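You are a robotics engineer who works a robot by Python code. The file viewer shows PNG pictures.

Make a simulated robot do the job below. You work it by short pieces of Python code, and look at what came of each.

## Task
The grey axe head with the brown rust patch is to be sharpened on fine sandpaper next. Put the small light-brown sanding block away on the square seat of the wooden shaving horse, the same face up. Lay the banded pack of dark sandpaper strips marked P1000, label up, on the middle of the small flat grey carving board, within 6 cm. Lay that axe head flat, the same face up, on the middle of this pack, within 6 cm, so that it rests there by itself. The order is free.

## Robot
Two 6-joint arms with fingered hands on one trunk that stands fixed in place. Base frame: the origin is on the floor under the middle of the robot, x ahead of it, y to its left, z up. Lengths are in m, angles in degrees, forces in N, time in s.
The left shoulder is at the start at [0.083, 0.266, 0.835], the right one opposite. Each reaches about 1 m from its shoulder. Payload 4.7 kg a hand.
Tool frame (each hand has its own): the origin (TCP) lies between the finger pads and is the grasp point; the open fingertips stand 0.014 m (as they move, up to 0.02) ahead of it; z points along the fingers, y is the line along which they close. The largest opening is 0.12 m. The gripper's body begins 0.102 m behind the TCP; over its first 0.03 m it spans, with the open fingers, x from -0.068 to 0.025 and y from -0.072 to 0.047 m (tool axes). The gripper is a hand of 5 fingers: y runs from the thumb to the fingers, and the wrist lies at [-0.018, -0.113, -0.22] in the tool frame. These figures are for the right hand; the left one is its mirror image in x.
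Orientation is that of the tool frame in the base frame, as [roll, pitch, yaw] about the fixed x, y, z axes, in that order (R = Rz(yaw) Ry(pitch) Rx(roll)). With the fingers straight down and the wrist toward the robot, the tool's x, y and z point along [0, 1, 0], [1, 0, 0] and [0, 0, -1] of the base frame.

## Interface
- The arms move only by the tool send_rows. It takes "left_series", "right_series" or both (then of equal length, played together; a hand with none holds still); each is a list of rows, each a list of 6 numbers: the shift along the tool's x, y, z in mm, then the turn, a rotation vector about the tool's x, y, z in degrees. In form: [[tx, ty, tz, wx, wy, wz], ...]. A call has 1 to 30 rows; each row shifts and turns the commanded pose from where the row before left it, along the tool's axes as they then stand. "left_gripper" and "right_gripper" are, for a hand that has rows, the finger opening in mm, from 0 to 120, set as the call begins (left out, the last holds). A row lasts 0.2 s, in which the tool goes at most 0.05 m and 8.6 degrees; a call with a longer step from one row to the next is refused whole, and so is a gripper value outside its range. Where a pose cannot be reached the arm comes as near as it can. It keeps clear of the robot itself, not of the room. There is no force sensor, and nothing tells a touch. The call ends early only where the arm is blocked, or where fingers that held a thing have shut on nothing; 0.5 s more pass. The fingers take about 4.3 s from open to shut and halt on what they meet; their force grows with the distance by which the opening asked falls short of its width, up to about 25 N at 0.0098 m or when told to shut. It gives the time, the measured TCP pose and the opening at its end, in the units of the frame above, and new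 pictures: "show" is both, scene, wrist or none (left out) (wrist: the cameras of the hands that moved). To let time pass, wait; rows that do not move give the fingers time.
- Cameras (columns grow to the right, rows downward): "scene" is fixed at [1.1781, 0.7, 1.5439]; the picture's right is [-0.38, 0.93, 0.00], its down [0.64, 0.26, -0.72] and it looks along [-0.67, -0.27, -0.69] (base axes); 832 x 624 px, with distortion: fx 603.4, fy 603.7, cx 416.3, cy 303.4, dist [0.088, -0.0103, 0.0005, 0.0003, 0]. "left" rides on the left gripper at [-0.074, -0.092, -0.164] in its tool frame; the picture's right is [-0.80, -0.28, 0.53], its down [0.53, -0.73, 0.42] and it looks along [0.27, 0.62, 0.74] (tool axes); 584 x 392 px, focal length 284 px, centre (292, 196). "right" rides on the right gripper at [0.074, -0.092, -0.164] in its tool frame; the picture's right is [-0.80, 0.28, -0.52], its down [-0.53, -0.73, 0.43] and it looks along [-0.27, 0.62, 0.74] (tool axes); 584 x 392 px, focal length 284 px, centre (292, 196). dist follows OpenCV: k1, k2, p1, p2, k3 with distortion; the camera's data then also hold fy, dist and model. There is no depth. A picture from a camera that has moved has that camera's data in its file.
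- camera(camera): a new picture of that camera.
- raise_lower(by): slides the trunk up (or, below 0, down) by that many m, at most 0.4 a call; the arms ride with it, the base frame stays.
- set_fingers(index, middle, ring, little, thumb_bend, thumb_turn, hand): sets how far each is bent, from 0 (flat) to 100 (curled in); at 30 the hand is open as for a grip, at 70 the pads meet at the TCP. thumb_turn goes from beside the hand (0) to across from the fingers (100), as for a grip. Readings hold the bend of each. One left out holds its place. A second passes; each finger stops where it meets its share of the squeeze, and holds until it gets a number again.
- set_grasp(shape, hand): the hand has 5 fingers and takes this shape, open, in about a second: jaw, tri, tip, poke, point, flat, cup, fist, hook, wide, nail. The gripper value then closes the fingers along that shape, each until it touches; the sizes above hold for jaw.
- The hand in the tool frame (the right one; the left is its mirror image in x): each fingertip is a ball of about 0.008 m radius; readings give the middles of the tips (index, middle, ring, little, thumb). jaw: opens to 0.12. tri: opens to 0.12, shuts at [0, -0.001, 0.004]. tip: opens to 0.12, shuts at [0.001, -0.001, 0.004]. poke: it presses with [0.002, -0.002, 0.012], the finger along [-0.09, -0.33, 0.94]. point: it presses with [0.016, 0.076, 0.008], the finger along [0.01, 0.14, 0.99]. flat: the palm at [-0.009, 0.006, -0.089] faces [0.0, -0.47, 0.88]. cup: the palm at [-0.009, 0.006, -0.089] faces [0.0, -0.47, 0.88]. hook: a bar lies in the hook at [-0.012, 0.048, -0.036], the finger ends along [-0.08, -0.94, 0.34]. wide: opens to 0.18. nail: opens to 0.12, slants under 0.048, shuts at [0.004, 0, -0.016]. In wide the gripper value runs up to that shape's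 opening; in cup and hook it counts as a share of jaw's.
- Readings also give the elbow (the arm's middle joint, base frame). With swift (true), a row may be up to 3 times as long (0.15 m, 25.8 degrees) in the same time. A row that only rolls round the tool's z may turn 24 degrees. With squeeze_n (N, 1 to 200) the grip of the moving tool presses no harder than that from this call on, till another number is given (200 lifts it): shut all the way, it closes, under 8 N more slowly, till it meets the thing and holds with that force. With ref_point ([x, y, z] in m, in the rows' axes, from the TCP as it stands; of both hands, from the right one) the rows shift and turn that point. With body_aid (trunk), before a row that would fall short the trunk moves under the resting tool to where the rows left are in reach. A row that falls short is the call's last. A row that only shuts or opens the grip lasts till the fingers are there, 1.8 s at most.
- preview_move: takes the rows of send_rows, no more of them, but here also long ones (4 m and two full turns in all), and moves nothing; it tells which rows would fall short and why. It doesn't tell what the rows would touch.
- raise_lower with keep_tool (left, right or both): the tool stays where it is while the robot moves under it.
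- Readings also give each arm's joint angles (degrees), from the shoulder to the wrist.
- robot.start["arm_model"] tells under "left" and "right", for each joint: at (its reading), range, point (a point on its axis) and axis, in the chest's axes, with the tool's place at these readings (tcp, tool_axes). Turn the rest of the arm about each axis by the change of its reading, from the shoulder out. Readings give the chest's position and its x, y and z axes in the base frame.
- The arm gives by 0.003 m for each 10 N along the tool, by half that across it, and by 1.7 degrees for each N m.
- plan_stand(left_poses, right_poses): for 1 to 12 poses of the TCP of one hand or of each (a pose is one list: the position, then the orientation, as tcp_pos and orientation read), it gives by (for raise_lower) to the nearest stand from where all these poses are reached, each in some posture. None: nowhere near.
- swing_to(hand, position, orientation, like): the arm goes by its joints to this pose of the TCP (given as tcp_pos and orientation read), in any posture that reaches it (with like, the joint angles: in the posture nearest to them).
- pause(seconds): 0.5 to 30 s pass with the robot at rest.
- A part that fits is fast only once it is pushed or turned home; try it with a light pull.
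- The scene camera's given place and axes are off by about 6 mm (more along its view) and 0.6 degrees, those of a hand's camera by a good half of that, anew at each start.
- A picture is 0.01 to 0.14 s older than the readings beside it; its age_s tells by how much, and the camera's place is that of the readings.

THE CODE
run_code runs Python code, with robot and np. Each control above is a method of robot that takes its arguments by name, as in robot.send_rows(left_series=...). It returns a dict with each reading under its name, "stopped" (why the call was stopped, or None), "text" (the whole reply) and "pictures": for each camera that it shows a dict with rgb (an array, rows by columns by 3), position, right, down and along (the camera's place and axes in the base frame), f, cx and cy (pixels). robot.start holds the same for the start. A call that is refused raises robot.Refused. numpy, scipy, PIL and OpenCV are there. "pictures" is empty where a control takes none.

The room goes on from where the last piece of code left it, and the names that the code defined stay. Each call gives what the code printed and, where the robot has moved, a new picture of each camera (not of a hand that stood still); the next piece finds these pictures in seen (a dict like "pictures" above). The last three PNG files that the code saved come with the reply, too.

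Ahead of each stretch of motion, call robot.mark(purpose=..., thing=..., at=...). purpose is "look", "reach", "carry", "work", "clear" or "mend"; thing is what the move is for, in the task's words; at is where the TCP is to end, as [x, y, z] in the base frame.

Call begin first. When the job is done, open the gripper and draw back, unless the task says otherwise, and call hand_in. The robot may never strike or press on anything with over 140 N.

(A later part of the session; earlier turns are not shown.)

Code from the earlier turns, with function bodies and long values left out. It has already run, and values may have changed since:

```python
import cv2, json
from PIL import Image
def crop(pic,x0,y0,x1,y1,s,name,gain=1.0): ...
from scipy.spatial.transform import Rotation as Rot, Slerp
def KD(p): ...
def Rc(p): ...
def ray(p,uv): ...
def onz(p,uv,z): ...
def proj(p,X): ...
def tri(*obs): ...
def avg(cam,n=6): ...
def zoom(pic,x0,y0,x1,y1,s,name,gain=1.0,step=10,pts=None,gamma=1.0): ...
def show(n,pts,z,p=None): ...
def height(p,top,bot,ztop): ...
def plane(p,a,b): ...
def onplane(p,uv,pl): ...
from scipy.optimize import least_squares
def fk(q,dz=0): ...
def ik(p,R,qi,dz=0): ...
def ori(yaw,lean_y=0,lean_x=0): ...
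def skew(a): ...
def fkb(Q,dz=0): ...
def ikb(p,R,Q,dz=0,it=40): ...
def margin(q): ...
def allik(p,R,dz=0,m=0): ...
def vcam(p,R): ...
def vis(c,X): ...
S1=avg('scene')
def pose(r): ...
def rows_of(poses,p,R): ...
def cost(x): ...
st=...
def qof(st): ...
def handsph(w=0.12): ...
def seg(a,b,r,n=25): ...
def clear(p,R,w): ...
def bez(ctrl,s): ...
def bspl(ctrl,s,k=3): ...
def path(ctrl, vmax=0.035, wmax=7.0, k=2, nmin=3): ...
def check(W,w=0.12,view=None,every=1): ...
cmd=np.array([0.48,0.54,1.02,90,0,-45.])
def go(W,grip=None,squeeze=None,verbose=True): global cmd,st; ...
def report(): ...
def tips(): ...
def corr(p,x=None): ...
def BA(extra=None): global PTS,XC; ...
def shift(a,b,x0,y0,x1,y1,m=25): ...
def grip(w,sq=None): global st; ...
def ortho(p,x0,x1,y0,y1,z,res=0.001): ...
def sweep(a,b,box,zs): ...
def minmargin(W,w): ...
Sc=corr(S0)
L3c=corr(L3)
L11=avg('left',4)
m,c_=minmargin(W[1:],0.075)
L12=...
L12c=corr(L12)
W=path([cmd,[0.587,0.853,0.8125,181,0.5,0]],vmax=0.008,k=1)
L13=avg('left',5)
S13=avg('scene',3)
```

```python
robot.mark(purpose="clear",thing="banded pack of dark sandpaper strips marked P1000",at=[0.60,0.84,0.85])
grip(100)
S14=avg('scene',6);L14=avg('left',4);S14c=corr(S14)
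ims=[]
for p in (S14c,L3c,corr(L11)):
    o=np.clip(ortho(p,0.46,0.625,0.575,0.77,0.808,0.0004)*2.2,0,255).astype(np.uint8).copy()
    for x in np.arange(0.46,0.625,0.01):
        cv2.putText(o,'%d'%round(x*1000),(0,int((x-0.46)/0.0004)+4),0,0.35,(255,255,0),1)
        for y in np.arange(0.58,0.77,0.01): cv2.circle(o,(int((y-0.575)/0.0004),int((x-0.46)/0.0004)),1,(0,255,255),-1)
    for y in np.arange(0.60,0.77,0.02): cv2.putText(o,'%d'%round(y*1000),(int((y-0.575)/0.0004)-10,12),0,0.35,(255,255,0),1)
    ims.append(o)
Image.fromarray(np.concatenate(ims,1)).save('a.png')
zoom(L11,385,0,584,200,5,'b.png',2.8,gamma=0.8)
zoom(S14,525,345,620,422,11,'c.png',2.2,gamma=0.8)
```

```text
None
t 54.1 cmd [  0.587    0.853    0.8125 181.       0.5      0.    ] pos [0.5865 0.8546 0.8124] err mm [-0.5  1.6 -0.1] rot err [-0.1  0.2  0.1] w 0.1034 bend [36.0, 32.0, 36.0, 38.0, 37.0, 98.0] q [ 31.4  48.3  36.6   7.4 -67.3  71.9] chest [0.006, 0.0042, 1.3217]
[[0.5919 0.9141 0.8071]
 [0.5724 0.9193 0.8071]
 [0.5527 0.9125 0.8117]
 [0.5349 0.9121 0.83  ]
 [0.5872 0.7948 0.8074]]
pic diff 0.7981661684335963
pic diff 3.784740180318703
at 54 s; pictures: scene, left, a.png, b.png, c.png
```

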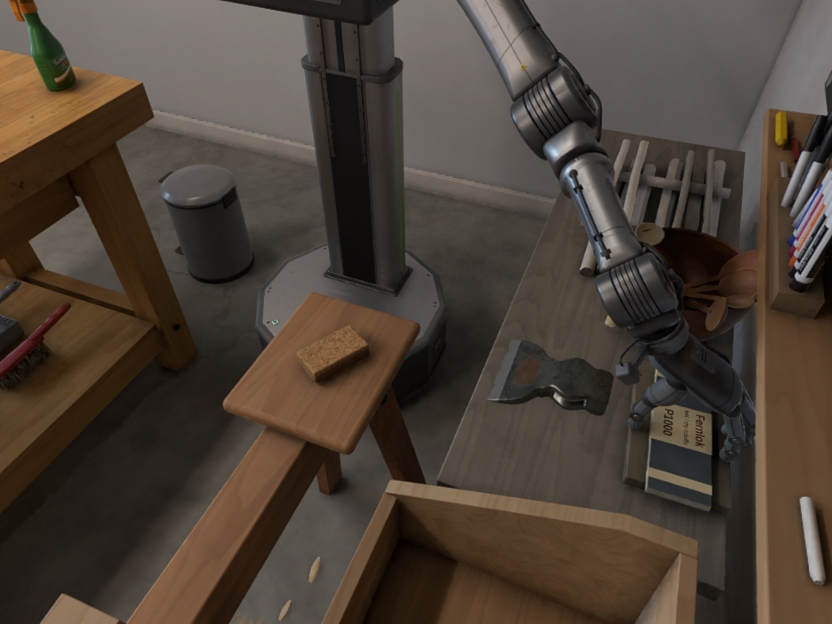

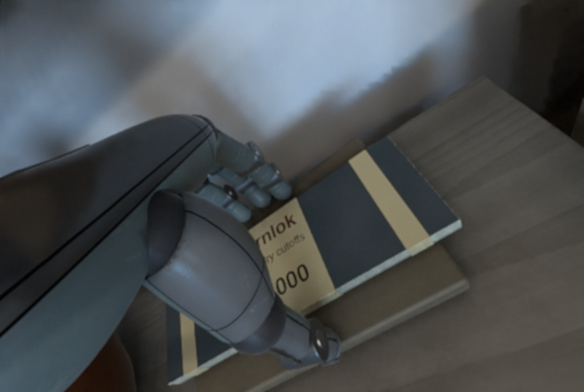

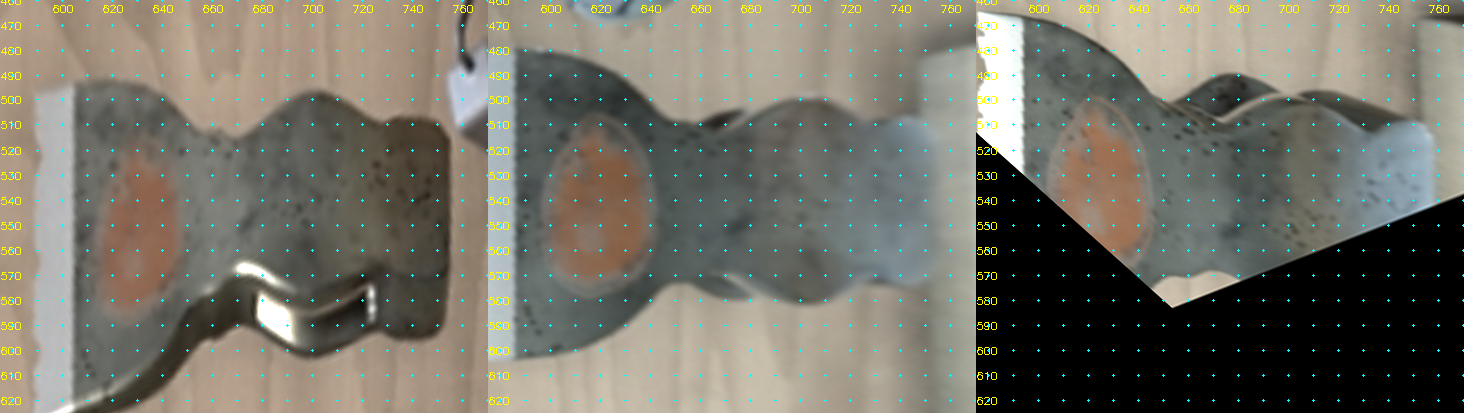

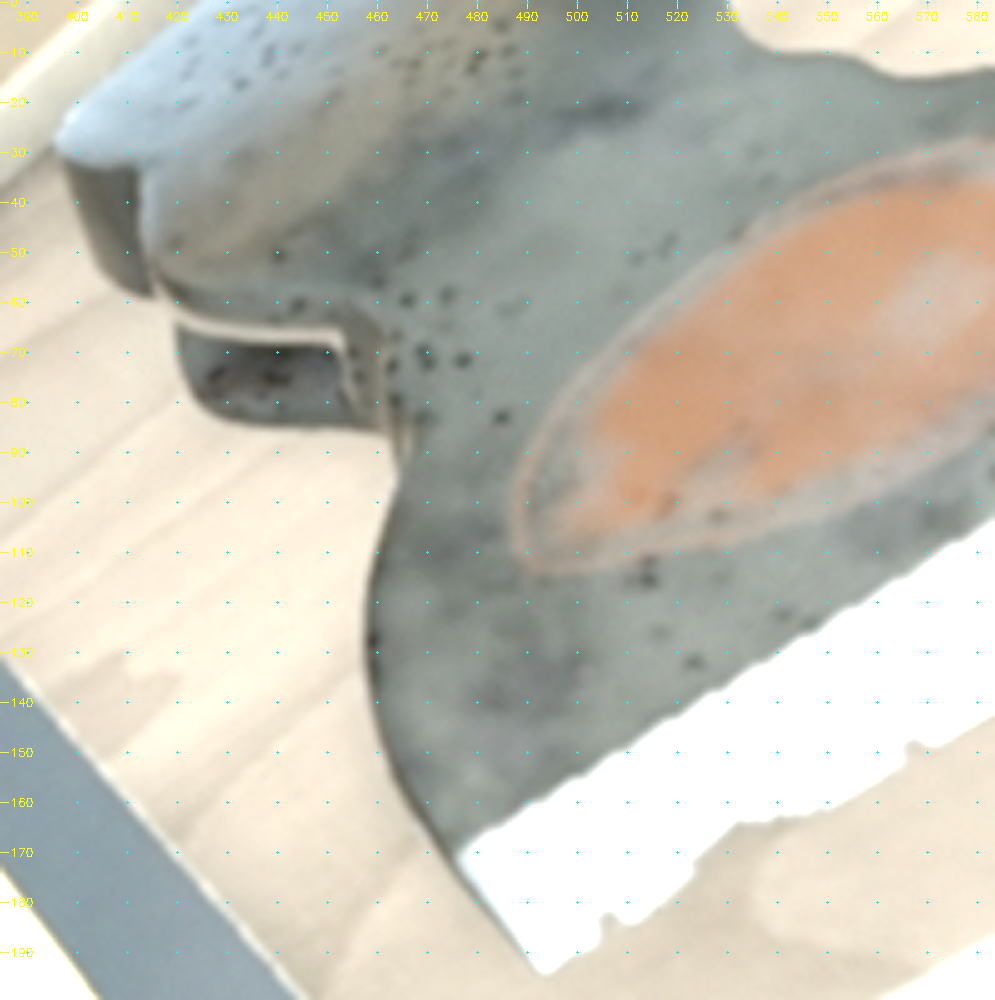

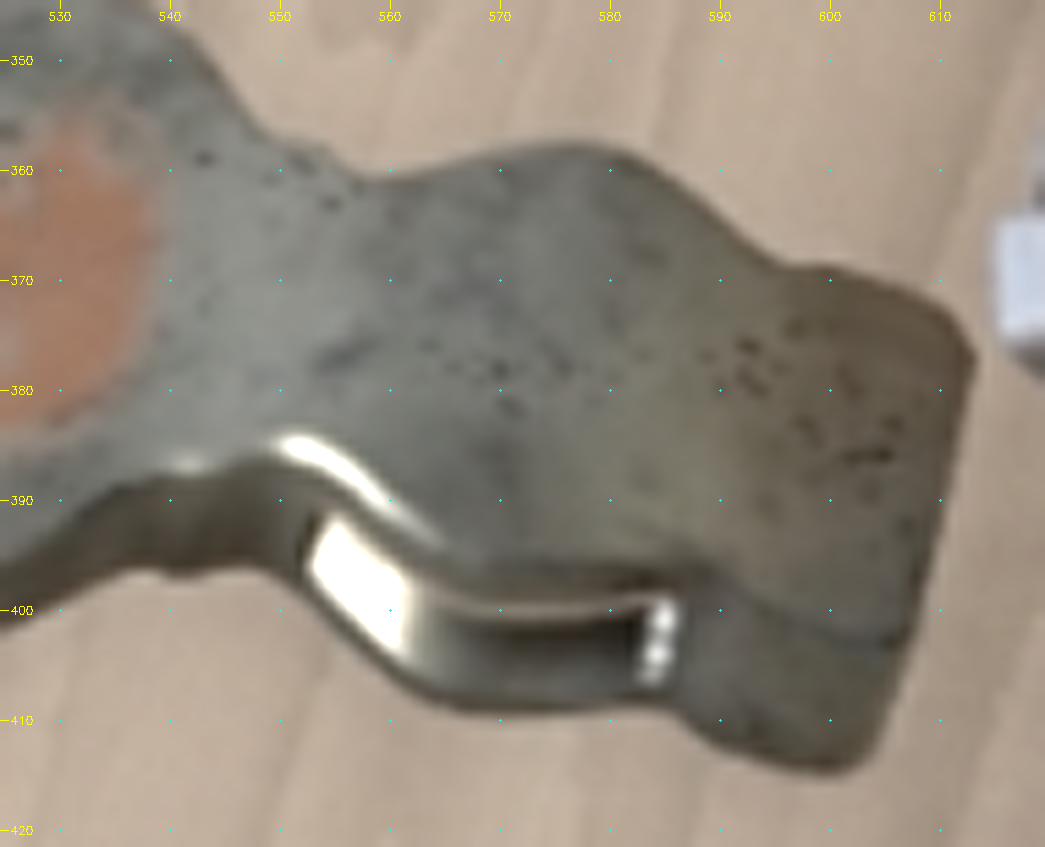

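```python
for ly in (8,12,15,18,22):
    cl=clear(np.array([0.5405,0.672,0.798]),ori(90,ly),0.1); 
    o=[]
    for yaw in (183,175,165):
        q,e=ikb(np.array([0.571,0.856,0.828]),ori(yaw,ly),np.array([[32,49,36,8,-68,71.]]),0.4915); o.append((yaw,q[0,2].round(0),e[0].round(3),round(min(clear(np.array([0.571,0.856,0.845]),ori(yaw,ly),0.09).values()),3)))
    print(ly,round(cl['spoon'],3),o)
W=path([cmd,[0.588,0.853,0.852,181,0.5,0],[0.62,0.78,0.858,172,4,0],[0.615,0.68,0.858,130,12,0],[0.56,0.655,0.85,95,15,0],[0.542,0.662,0.838,90,15,0]],wmax=8)
check(W,0.103)
print(robot.preview_move(left_series=rows_of([([0.571,0.856,0.828],ori(182,15))],cmd[:3],ori(*cmd[3:])))['text'])
```

```text
8 0.013 [(183, np.float64(25.0), np.float64(0.0), np.float64(0.021)), (175, np.float64(35.0), np.float64(0.0), np.float64(0.018)), (165, np.float64(42.0), np.float64(0.0), np.float64(0.016))]
12 0.019 [(183, np.float64(18.0), np.float64(0.028), np.float64(0.019)), (175, np.float64(27.0), np.float64(0.0), np.float64(0.017)), (165, np.float64(38.0), np.float64(0.0), np.float64(0.015))]
15 0.024 [(183, np.float64(17.0), np.float64(0.05), np.float64(0.018)), (175, np.float64(13.0), np.float64(0.0), np.float64(0.017)), (165, np.float64(34.0), np.float64(0.0), np.float64(0.016))]
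18 0.029 [(183, np.float64(39.0), np.float64(0.03), np.float64(0.018)), (175, np.float64(27.0), np.float64(0.011), np.float64(0.017)), (165, np.float64(28.0), np.float64(0.0), np.float64(0.016))]
22 0.037 [(183, np.float64(22.0), np.float64(0.06), np.float64(0.017)), (175, np.float64(39.0), np.float64(0.024), np.float64(0.018)), (165, np.float64(16.0), np.float64(0.0), np.float64(0.018))]
0 [0.587 0.853 0.819] [181.   1.   0.] [ 33.  48.  34.   7. -66.  71.] m31 e0.000 dq2 spoonh 0.031 
1 [0.59  0.847 0.839] [180.   1.   0.] [ 31.  49.  40.   8. -71.  71.] m37 e0.000 dq5 ledge 0.034 
2 [0.603 0.82  0.855] [177.   2.   0.] [ 30.  48.  48.   8. -76.  69.] m38 e0.000 dq7 ledge 0.034 
3 [0.613 0.787 0.857] [171.   4.   0.] [ 29.  47.  54.   7. -79.  65.] m35 e0.000 dq6 ledge 0.052 
4 [0.617 0.761 0.858] [163.   6.   0.] [ 26.  46.  61.   8. -80.  60.] m34 e0.000 dq6 ledge 0.071 
5 [0.618 0.74  0.858] [155.   7.   0.] [ 24.  46.  67.   9. -80.  54.] m34 e0.000 dq5 spoon 0.081 
6 [0.617 0.722 0.858] [147.   9.   0.] [ 22.  45.  71.  10. -79.  49.] m35 e0.000 dq5 spoon 0.083 
7 [0.614 0.705 0.858] [140.  10.   0.] [ 19.  45.  76.  11. -78.  43.] m36 e0.000 dq5 spoon 0.084 
8 [0.609 0.691 0.857] [132.  11.   0.] [ 17.  45.  80.  13. -76.  37.] m38 e0.000 dq5 spoon 0.085 
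9 [0.602 0.679 0.856] [124.  12.   0.] [ 14.  46.  84.  16. -74.  31.] m40 e0.000 dq5 spoon 0.083 
10 [0.593 0.67  0.855] [116.  13.   0.] [ 11.  47.  87.  19. -71.  25.] m43 e0.000 dq5 spoon 0.079 
11 [0.58  0.665 0.853] [108.  14.   0.] [  8.  49.  90.  24. -67.  19.] m47 e0.000 dq6 spoon 0.073 
12 [0.566 0.661 0.849] [100.  14.   0.] [  5.  51.  92.  29. -63.  13.] m52 e0.000 dq6 spoon 0.067 
13 [0.555 0.66  0.845] [95. 15.  0.] [  2.  52.  93.  33. -59.   7.] m51 e0.000 dq5 spoon 0.062 
14 [0.546 0.661 0.84 ] [91. 15.  0.] [  1.  53.  93.  36. -56.   3.] m51 e0.000 dq3 spoon 0.058 
15 [0.542 0.662 0.838] [90. 15.  0.] [ -0.  53.  93.  37. -55.   2.] m51 e0.000 dq1 spoon 0.055 
left hand would fall short: row 1 (row 1: the arm is stretched; short by 0.005 m and 4.0 degrees; the last pose is in reach with the trunk moved by -0.05 m; with body_aid the robot looks for a place from which the rows are in reach)
left fingertips at the last pose, as now bent (base frame): [[0.574, 0.915, 0.821], [0.554, 0.921, 0.826], [0.536, 0.914, 0.835], [0.525, 0.913, 0.858], [0.571, 0.796, 0.824]]
at 54 s; pictures: scene
```

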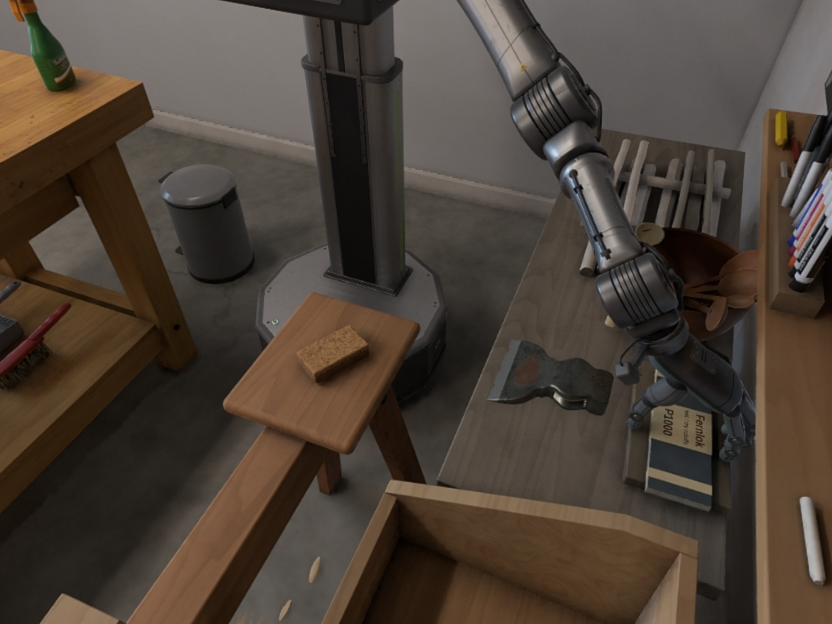

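```python
W=path([cmd,[0.588,0.853,0.852,181,0.5,0],[0.618,0.78,0.86,170,4,0],[0.605,0.68,0.885,125,11,0],[0.555,0.66,0.888,95,13,0],[0.541,0.664,0.886,90,13,0]],wmax=8)
m,c_=minmargin(W,0.103);print(m,c_)
if m>5 and c_>0.02:
    robot.mark(purpose="reach",thing="grey axe head with the brown rust patch",at=[0.541,0.671,0.798])
    go(W)
    st=robot.raise_lower(by=-0.05); print(st['stopped']); cmd[2]-=0.05; report()
    L15=avg('left',5);S15=avg('scene',5);print(tips())
    zoom(L15,150,80,500,392,3,'a.png',1.6,step=20)
    zoom(S15,460,230,760,530,4,'b.png',1.7,step=20)
```

```text
31.952876660876086 0.031016067732704787
time: 55.2
left_tcp_pos: [0.5935, 0.833, 0.8476]
left_orientation: [180.0, -1.7, 178.0]
left_width: 0.0983
left_shape: jaw
left_bend: [37.0, 37.0, 37.0, 39.0, 37.0, 99.0]
left_fingertips: [[-0.0067, 0.0578, 0.0053], [0.0127, 0.0582, 0.0041], [0.0334, 0.0581, 0.0001], [0.0503, 0.056, -0.0172], [0.0005, -0.059, 0.004]]
left_joint angles: [28.4, 49.5, 0.0, 48.9, 8.9, -75.9, 70.5]
left_elbow: [0.2823, 0.5701, 1.1031]
right_tcp_pos: [0.7071, 0.0659, 1.5817]
right_orientation: [-179.9, 0.1, 90.0]
right_width: 0.1198
right_shape: jaw
right_bend: [30.0, 30.0, 30.0, 30.0, 30.0, 97.0]
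right_fingertips: [[0.0069, 0.069, 0.0043], [-0.013, 0.0678, 0.0047], [-0.0327, 0.0695, 0.0008], [-0.0514, 0.0673, -0.022], [-0.0001, -0.0692, 0.0034]]
right_joint angles: [120.2, 4.6, 0.0, 36.4, 12.8, -114.9, 28.7]
right_elbow: [0.4313, -0.0985, 1.5524]
left joints allow a turn about the tool's z of: [80.0, -20.0]
trunk travel left (down, up): [-0.798, 0.142]
chest position: [0.0061, 0.0039, 1.3212]
chest axes: [[1.0, -0.0001, -0.0044], [0.0001, 1.0, -0.0028], [0.0044, 0.0028, 1.0]]
stopped in row 3 (left hand): the held thing left the tool; the commanded pose is now the measured one
Traceback (most recent call last):
  File "code45", line 6, in <module>
    go(W)
    ~~^^^
  File "code20", line 12, in go
    if st['stopped']: print(st['text']); raise RuntimeError('stopped')
                                         ^^^^^^^^^^^^^^^^^^^^^^^^^^^^^
RuntimeError: stopped
at 55 s; pictures: scene, left
```

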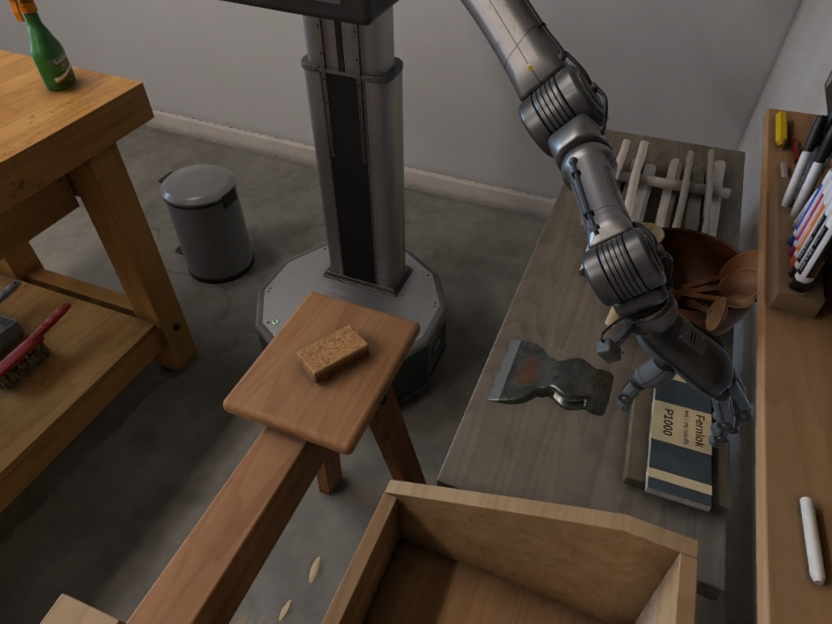

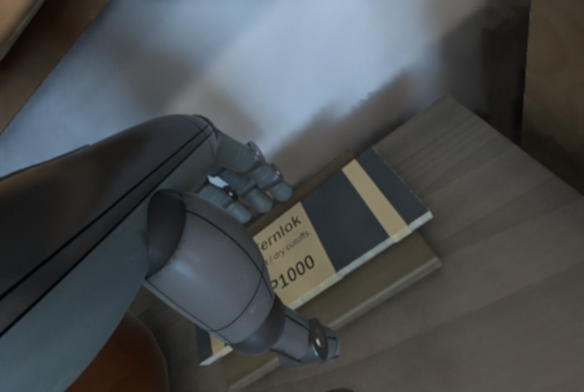

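```python
def sync():
    global cmd
    p,R=pose(st); s=least_squares(lambda a: Rot.from_matrix(ori(*a).T@R).as_rotvec(),cmd[3:]); cmd=np.r_[p,s.x]; print('cmd',cmd)
sync()
Sx=avg('scene',4)
a=shift(S14,Sx,644,460,716,512,8);b=shift(S1,Sx,618,465,640,490,8);print(a,b)
W=path([cmd,[0.618,0.78,0.862,168,4,0],[0.605,0.68,0.885,125,11,0],[0.555,0.66,0.888,95,13,0],[0.541,0.664,0.886,90,13,0]],wmax=8)
m,c_=minmargin(W,0.103);print(m,c_)
if m>5 and c_>0.02 and a[:2]==(0,0) and b[:2]==(0,0):
    robot.mark(purpose="reach",thing="grey axe head with the brown rust patch",at=[0.541,0.671,0.798])
    go(W,grip=118)
    st=robot.raise_lower(by=-0.05); print(st['stopped']); cmd[2]-=0.05; report()
    L15=avg('left',5);S15=avg('scene',5);print(tips())
    zoom(L15,150,80,500,392,3,'a.png',1.6,step=20)
    zoom(S15,460,230,760,530,4,'b.png',1.7,step=20)
```

```text
cmd [  0.5935   0.833    0.8476 178.       1.7     -0.    ]
pic diff 0.7977109529092702
(0, 0, 1.0) (0, 0, 0.99)
35.37436932328919 0.0346524533384954
t 59.4 cmd [ 0.541  0.664  0.886 90.    13.     0.   ] pos [0.5415 0.664  0.8854] err mm [ 0.5  0.  -0.6] rot err [ 0.2  -0.1  -0.02] w 0.1139 bend [31.0, 31.0, 31.0, 34.0, 33.0, 98.0] q [ -1.   59.8  97.7  42.6 -57.1   6.6] chest [0.0039, 0.0033, 1.322]
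None
t 60.7 cmd [ 0.541  0.664  0.836 90.    13.     0.   ] pos [0.5423 0.6642 0.8355] err mm [ 1.3  0.2 -0.5] rot err [0.1 0.  0. ] w 0.1139 bend [31.0, 31.0, 31.0, 34.0, 33.0, 98.0] q [ -0.9  59.9  97.7  42.8 -57.4   6.6] chest [0.0043, 0.0032, 1.2715]
pic diff 0.8069305633212189
pic diff 0.7990303716715976
[[0.6068 0.6584 0.8289]
 [0.6095 0.6782 0.8328]
 [0.6102 0.697  0.8427]
 [0.6038 0.7084 0.8667]
 [0.4728 0.6654 0.8322]]
at 61 s; pictures: scene, right, left, a.png, b.png
```

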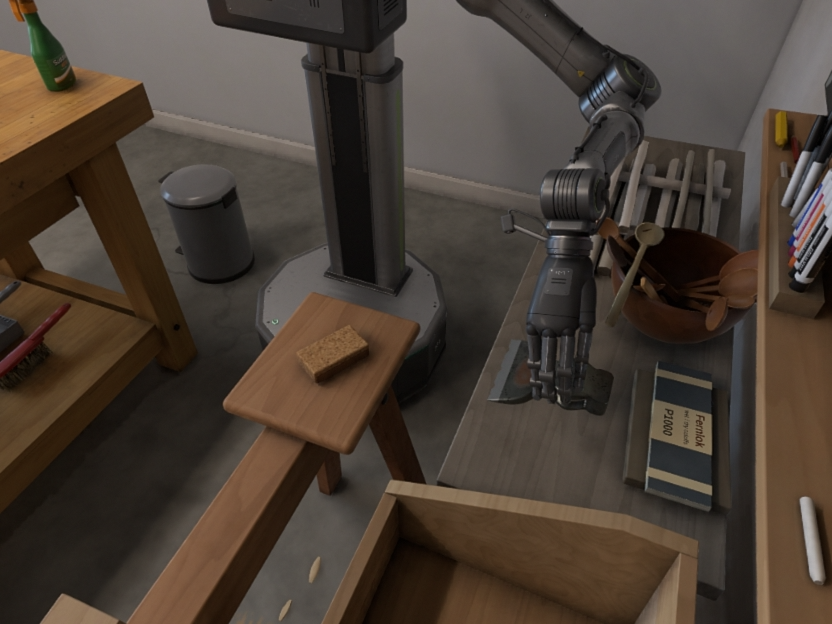

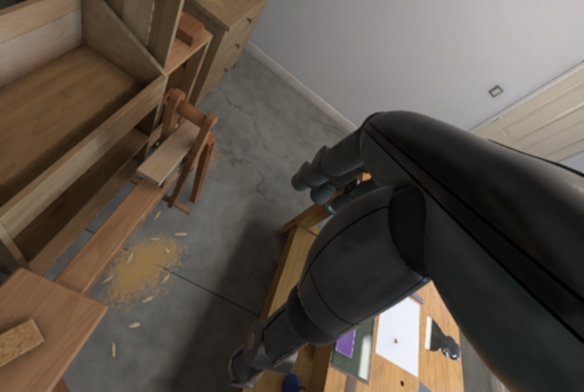

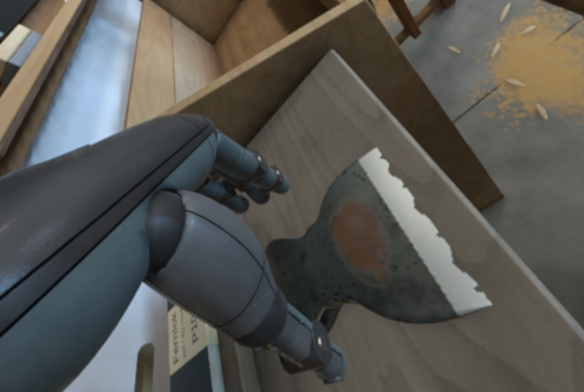

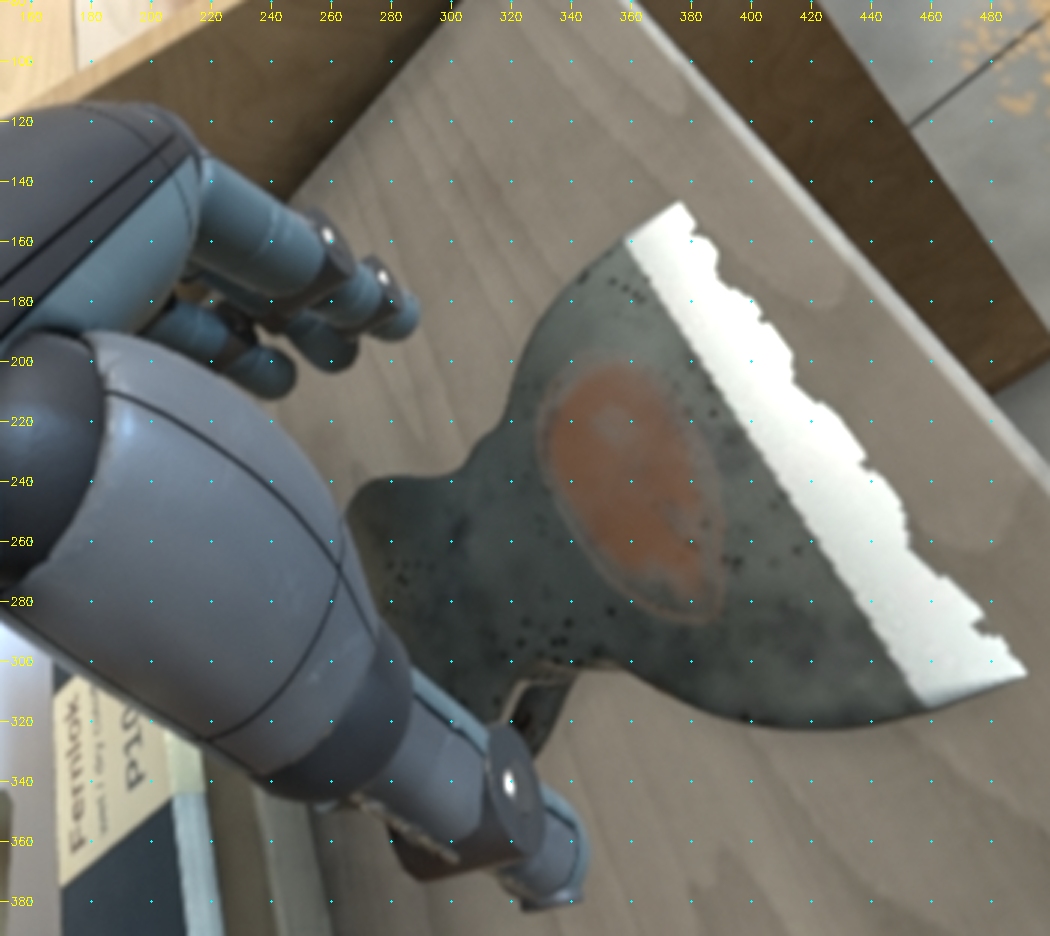

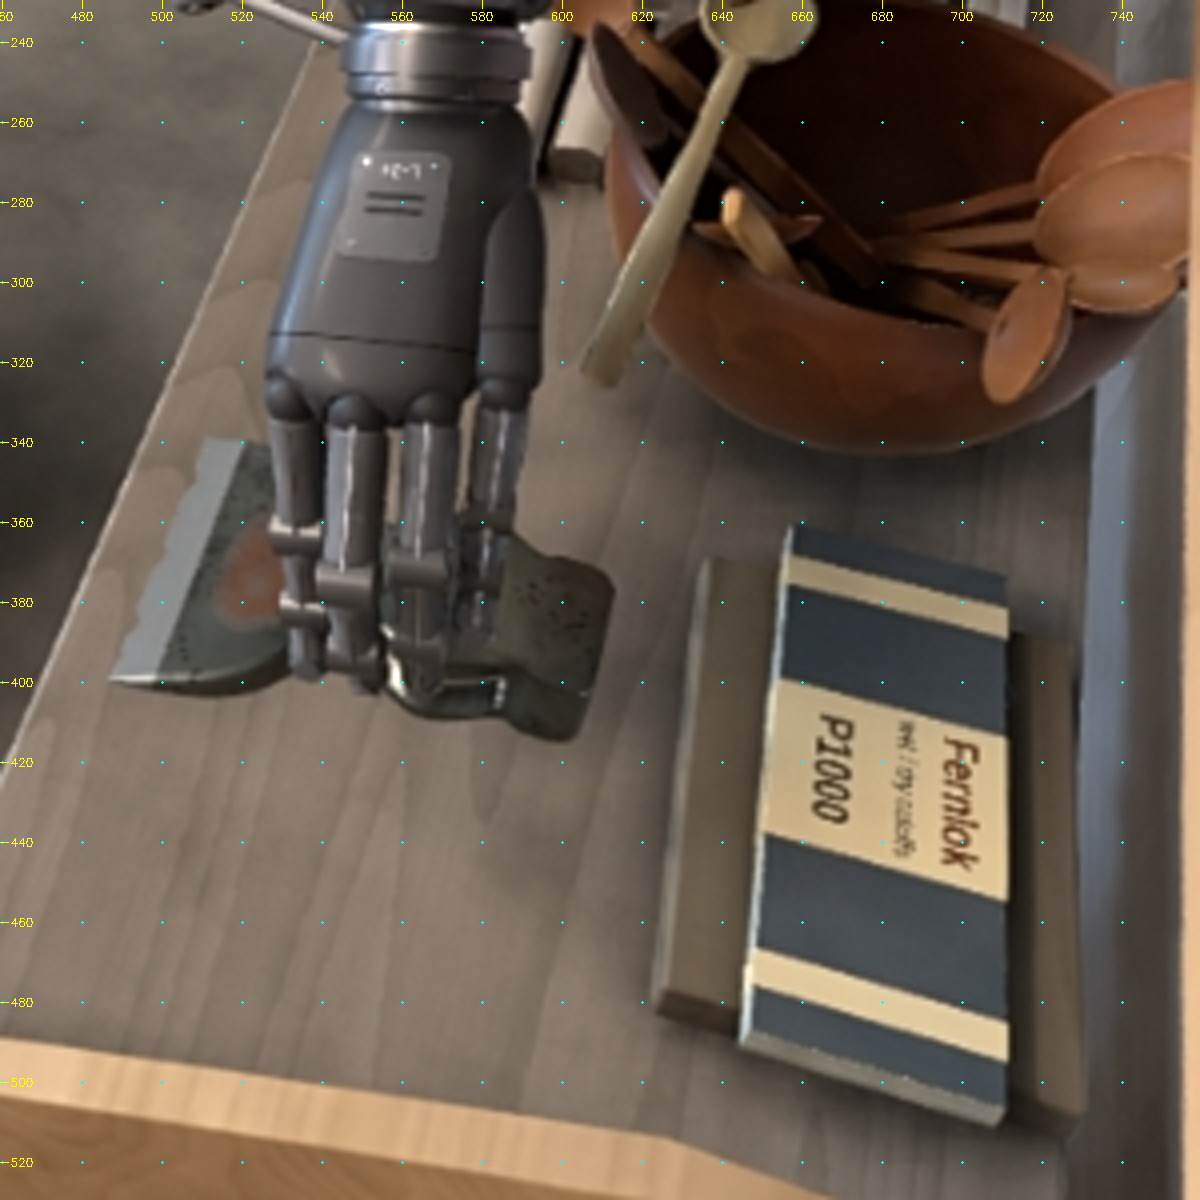

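```python
L15c=corr(L15)
print(tri((Sc,(486.5,399)),(L15c,(376.5,146.3))),tri((Sc,(510.3,339)),(L15c,(492,304.5))))
PK=np.array([onz(Sc,u,0.8095) for u in [(658,361),(711,373.5),(711,506),(646.3,486)]]);print(PK,PK.mean(0))
for u,z in [((304,236),0.807),((322,304),0.808),((275,239),0.812)]: print(onz(L15c,u,z))
st=robot.set_grasp(shape='tri',hand='left'); report(); print(np.array(st['left_fingertips']),tips())
```

```text
(array([0.6101, 0.5842, 0.7823]), [0.0003, 0.0003]) (array([0.4731, 0.5847, 0.781 ]), [0.0008, 0.0008])
[[0.4585 0.8132 0.8095]
 [0.4542 0.8886 0.8095]
 [0.6819 0.8983 0.8095]
 [0.6852 0.8214 0.8095]] [0.57   0.8554 0.8095]
[0.5686 0.6688 0.807 ]
[0.5133 0.6741 0.808 ]
[0.5819 0.6953 0.812 ]
t 61.6 cmd [ 0.541  0.664  0.836 90.    13.     0.   ] pos [0.5428 0.6642 0.8351] err mm [ 1.8  0.2 -0.9] rot err [ 0.1  -0.1  -0.02] w 0.1144 bend [31.0, 30.0, 93.0, 93.0, 33.0, 98.0] q [ -0.9  59.9  97.7  42.7 -57.3   6.6] chest [0.0048, 0.0034, 1.2714]
[[-0.0105  0.0645  0.0042]
 [ 0.0099  0.068   0.005 ]
 [ 0.0297 -0.008  -0.0612]
 [ 0.0441 -0.0114 -0.0673]
 [ 0.0004 -0.0695  0.0035]] [[0.6073 0.6549 0.8287]
 [0.6108 0.6749 0.8326]
 [0.5347 0.6793 0.9014]
 [0.5313 0.6919 0.9106]
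 [0.4733 0.6654 0.8317]]
at 62 s; pictures: scene
```

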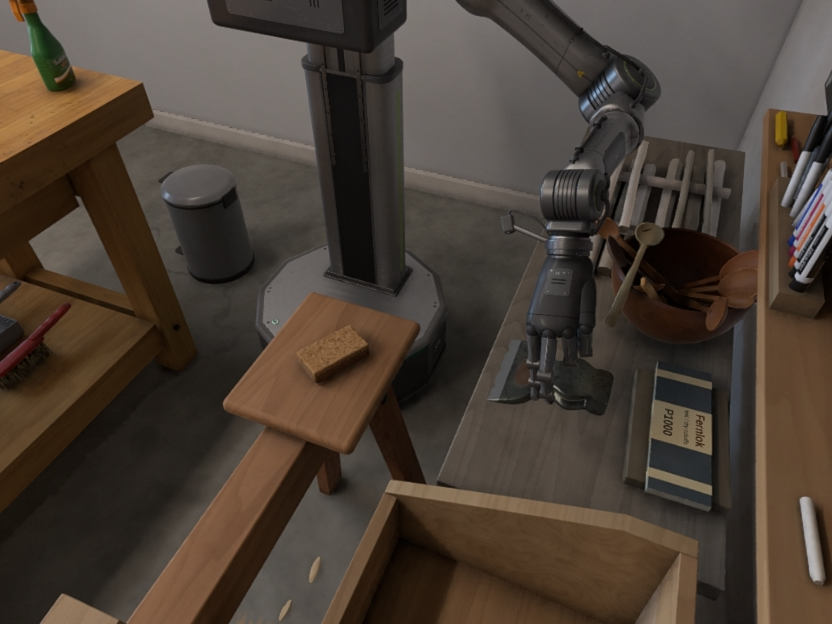

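```python
W=path([cmd,[0.540,0.671,0.825,90,13,0],[0.540,0.671,0.7988,90,13,0]],vmax=0.013)
go(W,grip=88,squeeze=200);print(tips())
Sx=avg('scene',3); a=shift(S15,Sx,484,335,522,406,10); b=shift(S1,Sx,603,295,630,330,6); print(a,b)
if a[:2]==(0,0):
    grip(0,200)
    L16=avg('left',5);S16=avg('scene',3);p16,R16=pose(st);print(np.array(st['left_fingertips']))
    zoom(L16,180,100,584,392,3,'a.png',1.8,step=20)
    zoom(S16,470,260,670,440,5,'b.png',1.7,step=20)
```

```text
t 63.2 cmd [ 0.54    0.671   0.7988 90.     13.      0.    ] pos [0.5413 0.6709 0.7984] err mm [ 1.3 -0.1 -0.4] rot err [0.1 0.  0. ] w 0.0868 bend [41.0, 41.0, 95.0, 96.0, 42.0, 99.0] q [ -0.9  56.3  93.1  41.4 -54.1   2.6] chest [0.0048, 0.0033, 1.2714]
[[0.5939 0.6622 0.7916]
 [0.5933 0.6812 0.7961]
 [0.5331 0.6839 0.8695]
 [0.5322 0.6973 0.8794]
 [0.4888 0.6721 0.7954]]
pic diff 0.7993725858809994
(0, 0, 1.0) (2, -6, 0.6)
None
t 65.2 cmd [ 0.54    0.671   0.7988 90.     13.      0.    ] pos [0.5413 0.671  0.7983] err mm [ 1.3  0.  -0.5] rot err [ 0.2  -0.29 -0.27] w 0.0557 bend [50.0, 50.0, 99.0, 100.0, 54.0, 100.0] q [ -1.   56.3  93.1  41.6 -53.7   2.3] chest [0.0048, 0.0034, 1.2714]
[[0.5789 0.6611 0.791 ]
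 [0.5799 0.6817 0.7958]
 [0.5319 0.6827 0.875 ]
 [0.532  0.6945 0.8853]
 [0.5038 0.672  0.7939]]
pic diff 2.1412569308545337
pic diff 0.7985090246959238
[[-0.0112  0.0376  0.0051]
 [ 0.01    0.0385  0.0051]
 [ 0.0289 -0.0091 -0.0721]
 [ 0.0427 -0.009  -0.0794]
 [-0.0002 -0.0375  0.0043]]
at 65 s; pictures: scene, left, a.png, b.png
```

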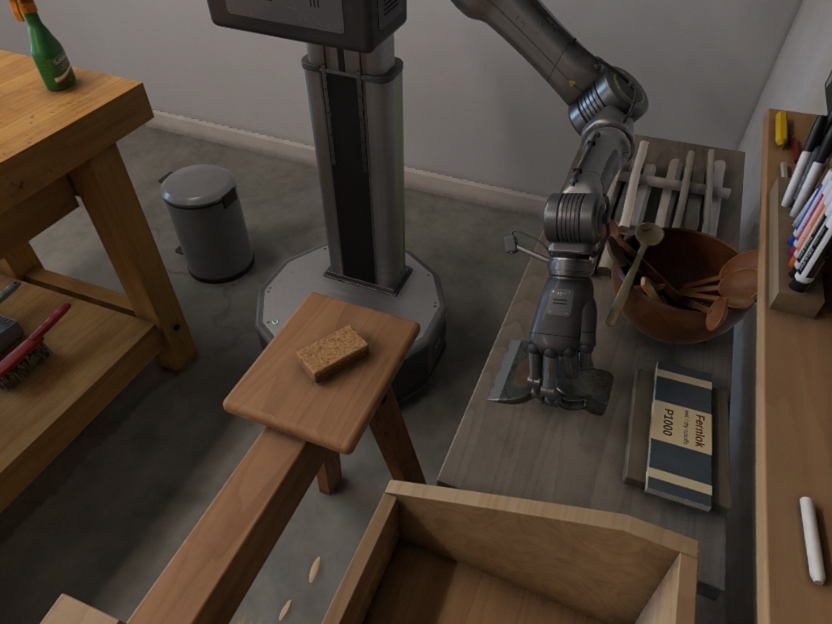

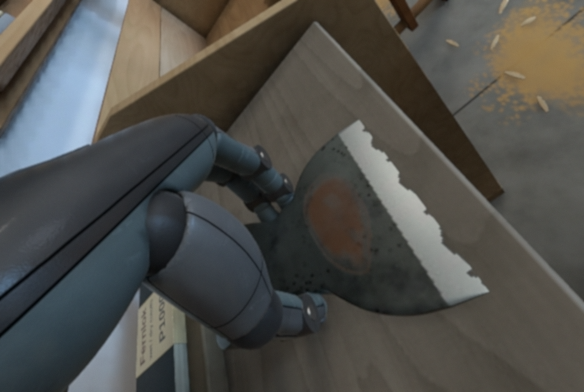

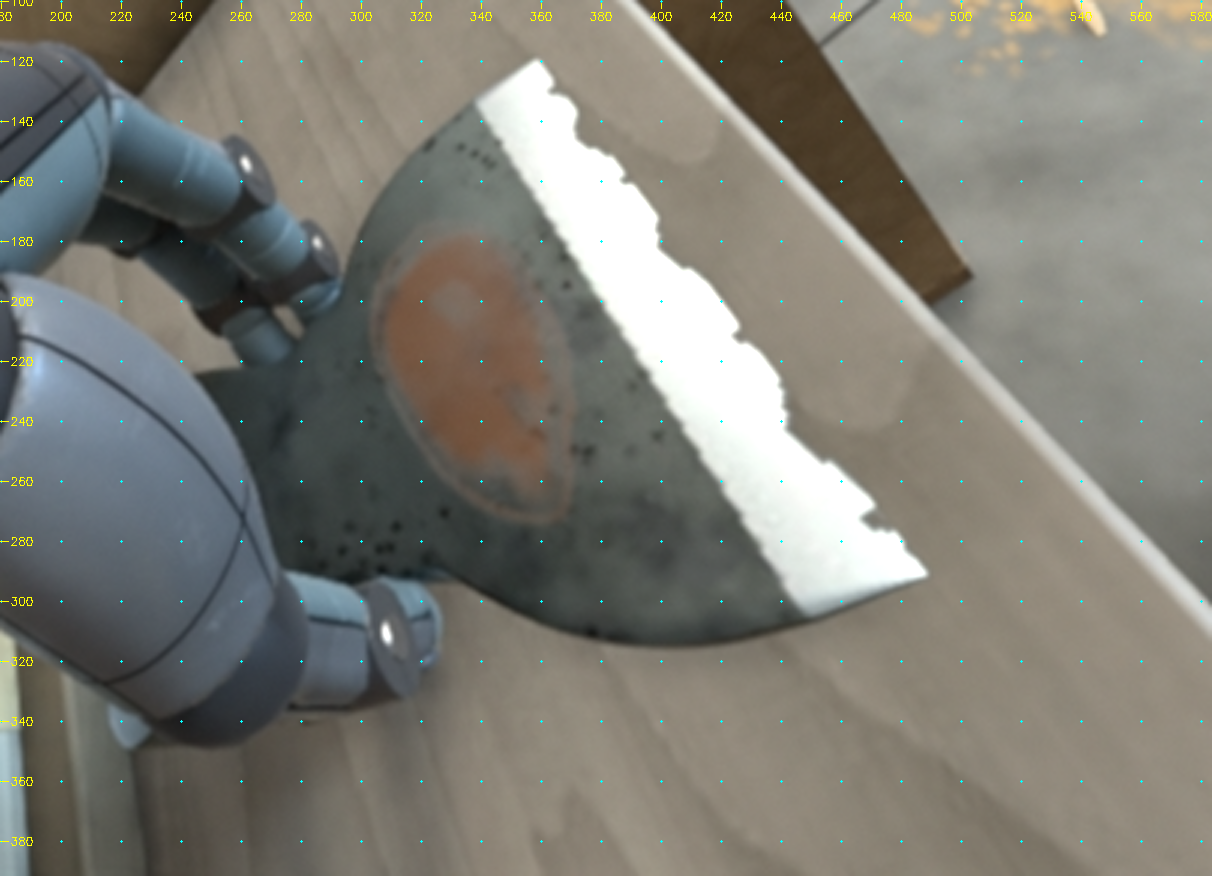

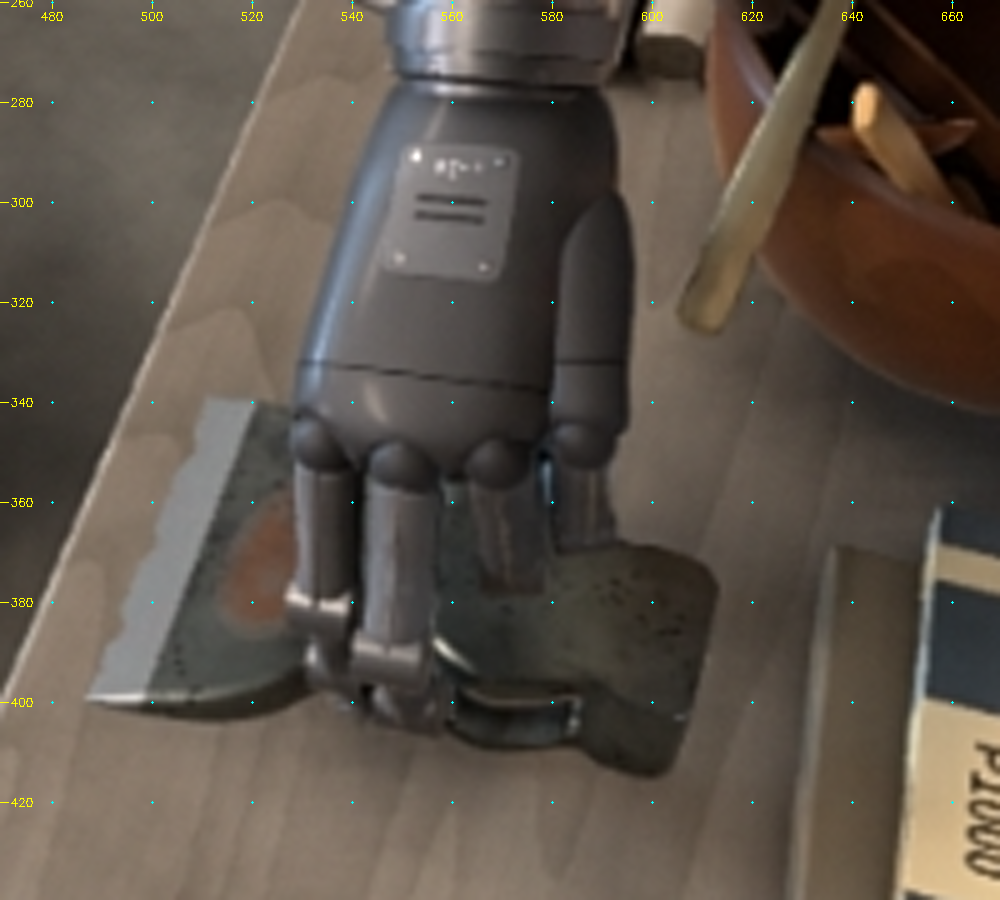

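```python
robot.mark(purpose="carry",thing="grey axe head with the brown rust patch",at=[0.570,0.855,0.829])
W=path([cmd,[0.540,0.671,0.812,90,13,0],[0.543,0.669,0.826,90,13,0]],vmax=0.008)
go(W);print(np.array(st['left_fingertips']))
L17=avg('left',5);S17=avg('scene',3)
im=np.concatenate([p['rgb'][100:370,200:510] for p in (L16,L17)],1)
zoom(im,0,0,620,270,2,'a.png',1.7,step=31)
zoom(S17,470,260,670,440,5,'b.png',1.7,step=20)
```

```text
t 67.9 cmd [ 0.543  0.669  0.826 90.    13.     0.   ] pos [0.5452 0.6686 0.8235] err mm [ 2.2 -0.4 -2.5] rot err [ 0.1  -0.1  -0.02] w 0.0528 bend [50.0, 52.0, 100.0, 100.0, 55.0, 100.0] q [ -0.6  58.9  95.9  42.7 -56.3   5. ] chest [0.0054, 0.0045, 1.2713]
[[-0.0094  0.0377  0.0049]
 [ 0.0094  0.0355  0.0042]
 [ 0.0299 -0.0055 -0.0781]
 [ 0.0448 -0.0061 -0.0842]
 [-0.001  -0.0375  0.0036]]
pic diff 3.9208543006243595
pic diff 0.7993533242932281
at 68 s; pictures: scene, left, a.png, b.png
```

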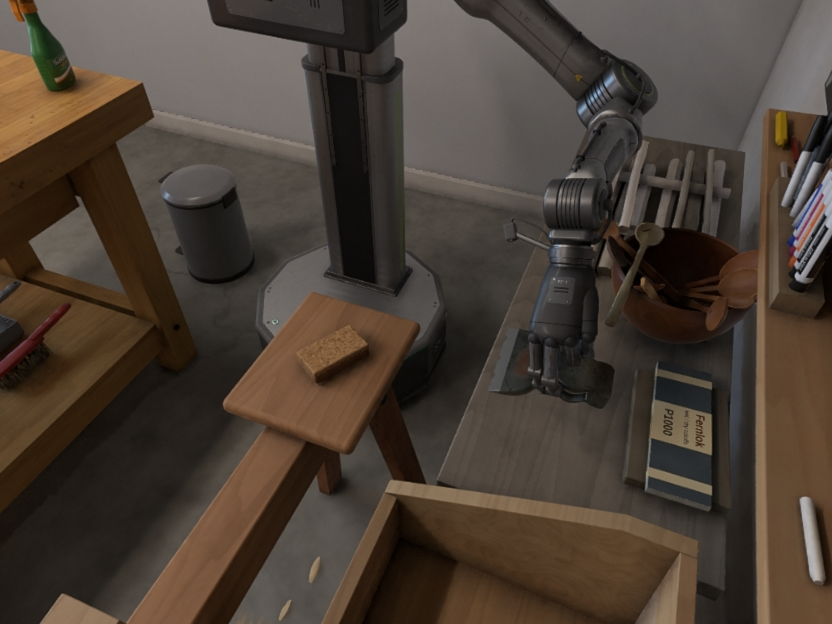

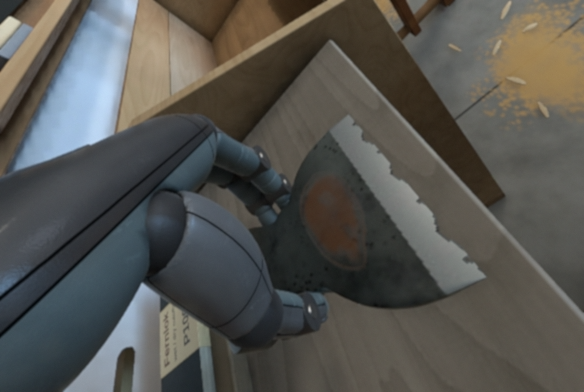

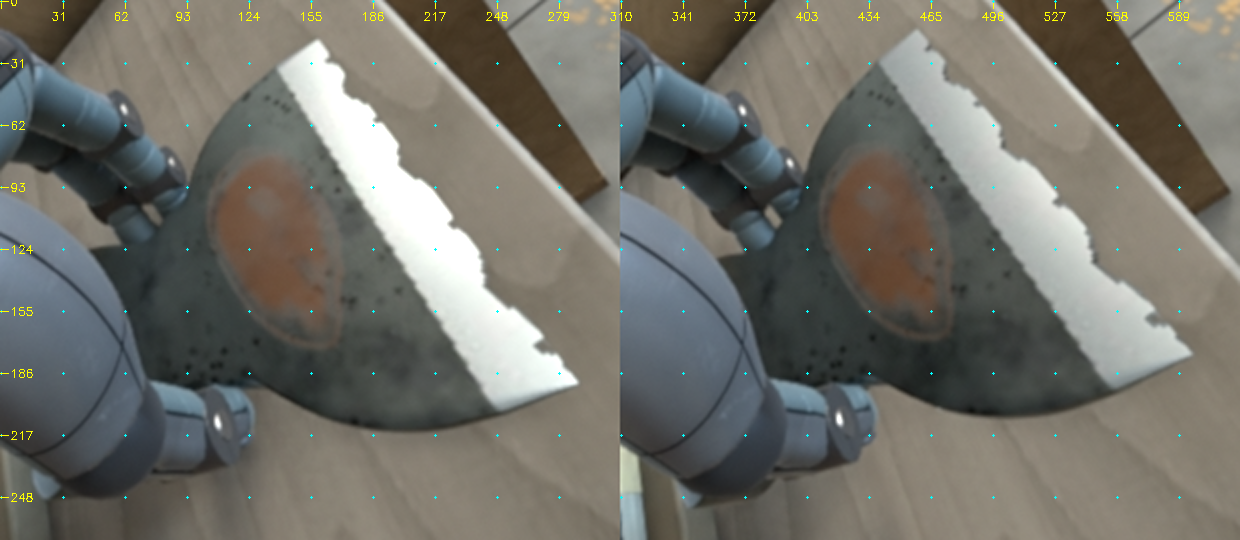

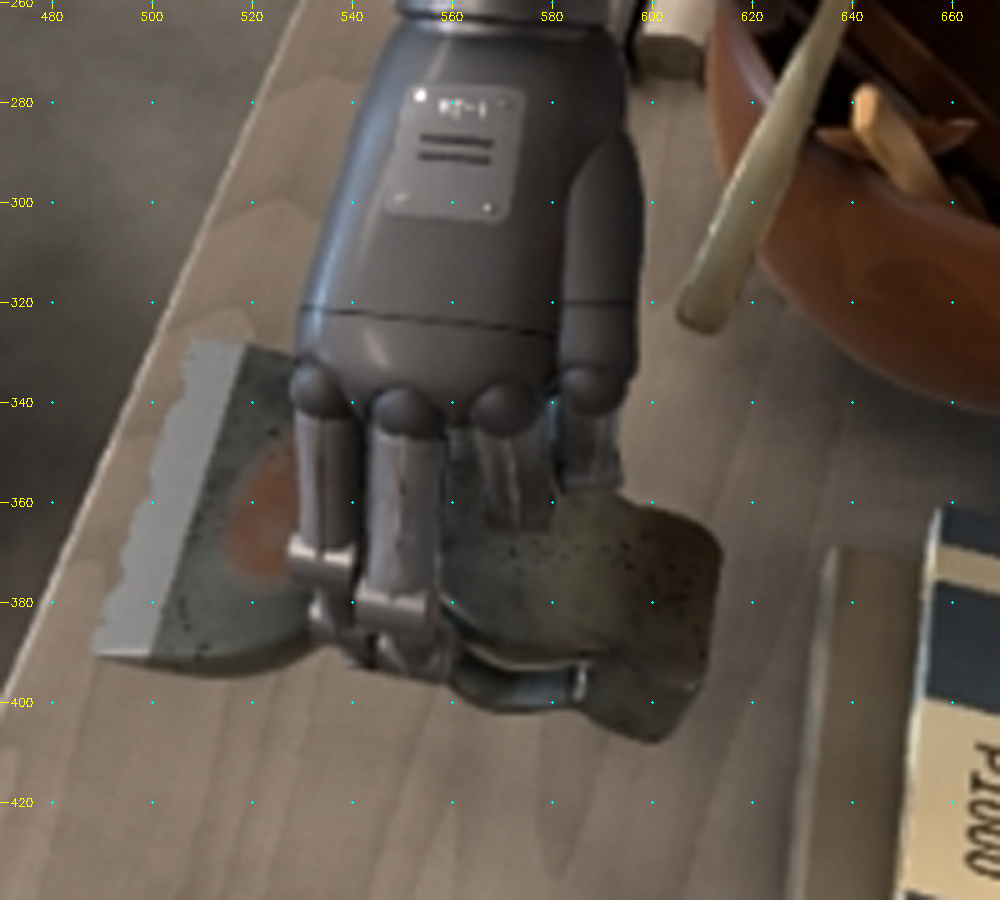

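```python
L17c=corr(L17)
print(tri((Sc,(487.7,390.3)),(L17c,(349,114.5))),tri((Sc,(508,327.5)),(L17c,(486,277))))
W=path([cmd,[0.56,0.668,0.854,96,13,0],[0.612,0.70,0.855,135,13,0],[0.607,0.785,0.855,172,13,0],[0.578,0.85,0.853,183,13,0],[0.571,0.855,0.846,183,13,0]],vmax=0.022,wmax=5.5)
check(W,0.06,every=2); m,c_=minmargin(W,0.06);print(m,c_)
if m>8 and c_>0.012:
    go(W);print(np.array(st['left_fingertips']))
    L18=avg('left',5);S18=avg('scene',3)
    zoom(L18,180,60,584,392,3,'a.png',1.8,step=20)
    zoom(S18,590,320,790,530,5,'b.png',1.7,step=20)
```

```text
(array([0.6178, 0.5858, 0.814 ]), [0.0002, 0.0002]) (array([0.4814, 0.5788, 0.8151]), [0.0003, 0.0003])
0 [0.545 0.669 0.83 ] [91. 13.  0.] [  0.  59.  95.  43. -57.   5.] m49 e0.000 dq1 spoon 0.043 
2 [0.562 0.672 0.847] [99. 13.  0.] [  4.  57.  95.  37. -64.  14.] m49 e0.000 dq5 spoon 0.052 
4 [0.578 0.679 0.854] [110.  13.   0.] [  9.  55.  93.  29. -71.  22.] m44 e0.000 dq4 spoon 0.06 
6 [0.592 0.688 0.855] [120.  13.   0.] [ 13.  52.  89.  23. -77.  30.] m38 e0.000 dq3 spoon 0.067 
8 [0.602 0.701 0.855] [131.  13.   0.] [ 17.  50.  85.  17. -82.  36.] m33 e0.000 dq3 spoon 0.073 
10 [0.608 0.717 0.855] [141.  13.   0.] [ 21.  48.  79.  12. -85.  42.] m29 e0.000 dq3 spoon 0.076 
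12 [0.61  0.738 0.855] [152.  13.   0.] [ 25.  48.  72.   8. -88.  48.] m26 e0.000 dq3 spoon 0.077 
14 [0.607 0.763 0.855] [162.  13.   0.] [ 29.  48.  64.   5. -90.  54.] m25 e0.000 dq4 ledge 0.072 
16 [0.601 0.795 0.855] [172.  13.   0.] [ 34.  48.  52.   3. -89.  59.] m25 e0.000 dq6 ledge 0.047 
18 [0.585 0.834 0.853] [180.  13.   0.] [ 38.  50.  40.   2. -85.  62.] m29 e0.000 dq5 ledge 0.024 
20 [0.573 0.853 0.848] [183.  13.   0.] [ 40.  50.  33.   2. -82.  63.] m31 e0.000 dq2 ledge 0.019 
21 [0.571 0.855 0.846] [183.  13.   0.] [ 40.  51.  33.   2. -82.  63.] m30 e0.000 dq0 ledge 0.019 
25.33355926276083 0.018613935304546983
t 73.4 cmd [  0.571   0.855   0.846 183.     13.      0.   ] pos [0.5718 0.8566 0.8455] err mm [ 0.8  1.6 -0.5] rot err [ 0.1   0.01 -0.02] w 0.052 bend [50.0, 52.0, 100.0, 100.0, 55.0, 100.0] q [ 37.2  51.1  39.    3.2 -85.   63.5] chest [0.0073, 0.0064, 1.2712]
[[-0.0109  0.0389  0.0048]
 [ 0.0094  0.0355  0.0042]
 [ 0.0299 -0.0055 -0.0781]
 [ 0.0448 -0.0061 -0.0842]
 [-0.001  -0.0375  0.0036]]
pic diff 4.582676649426894
pic diff 0.7987729084483892
at 73 s; pictures: scene, left, a.png, b.png
```

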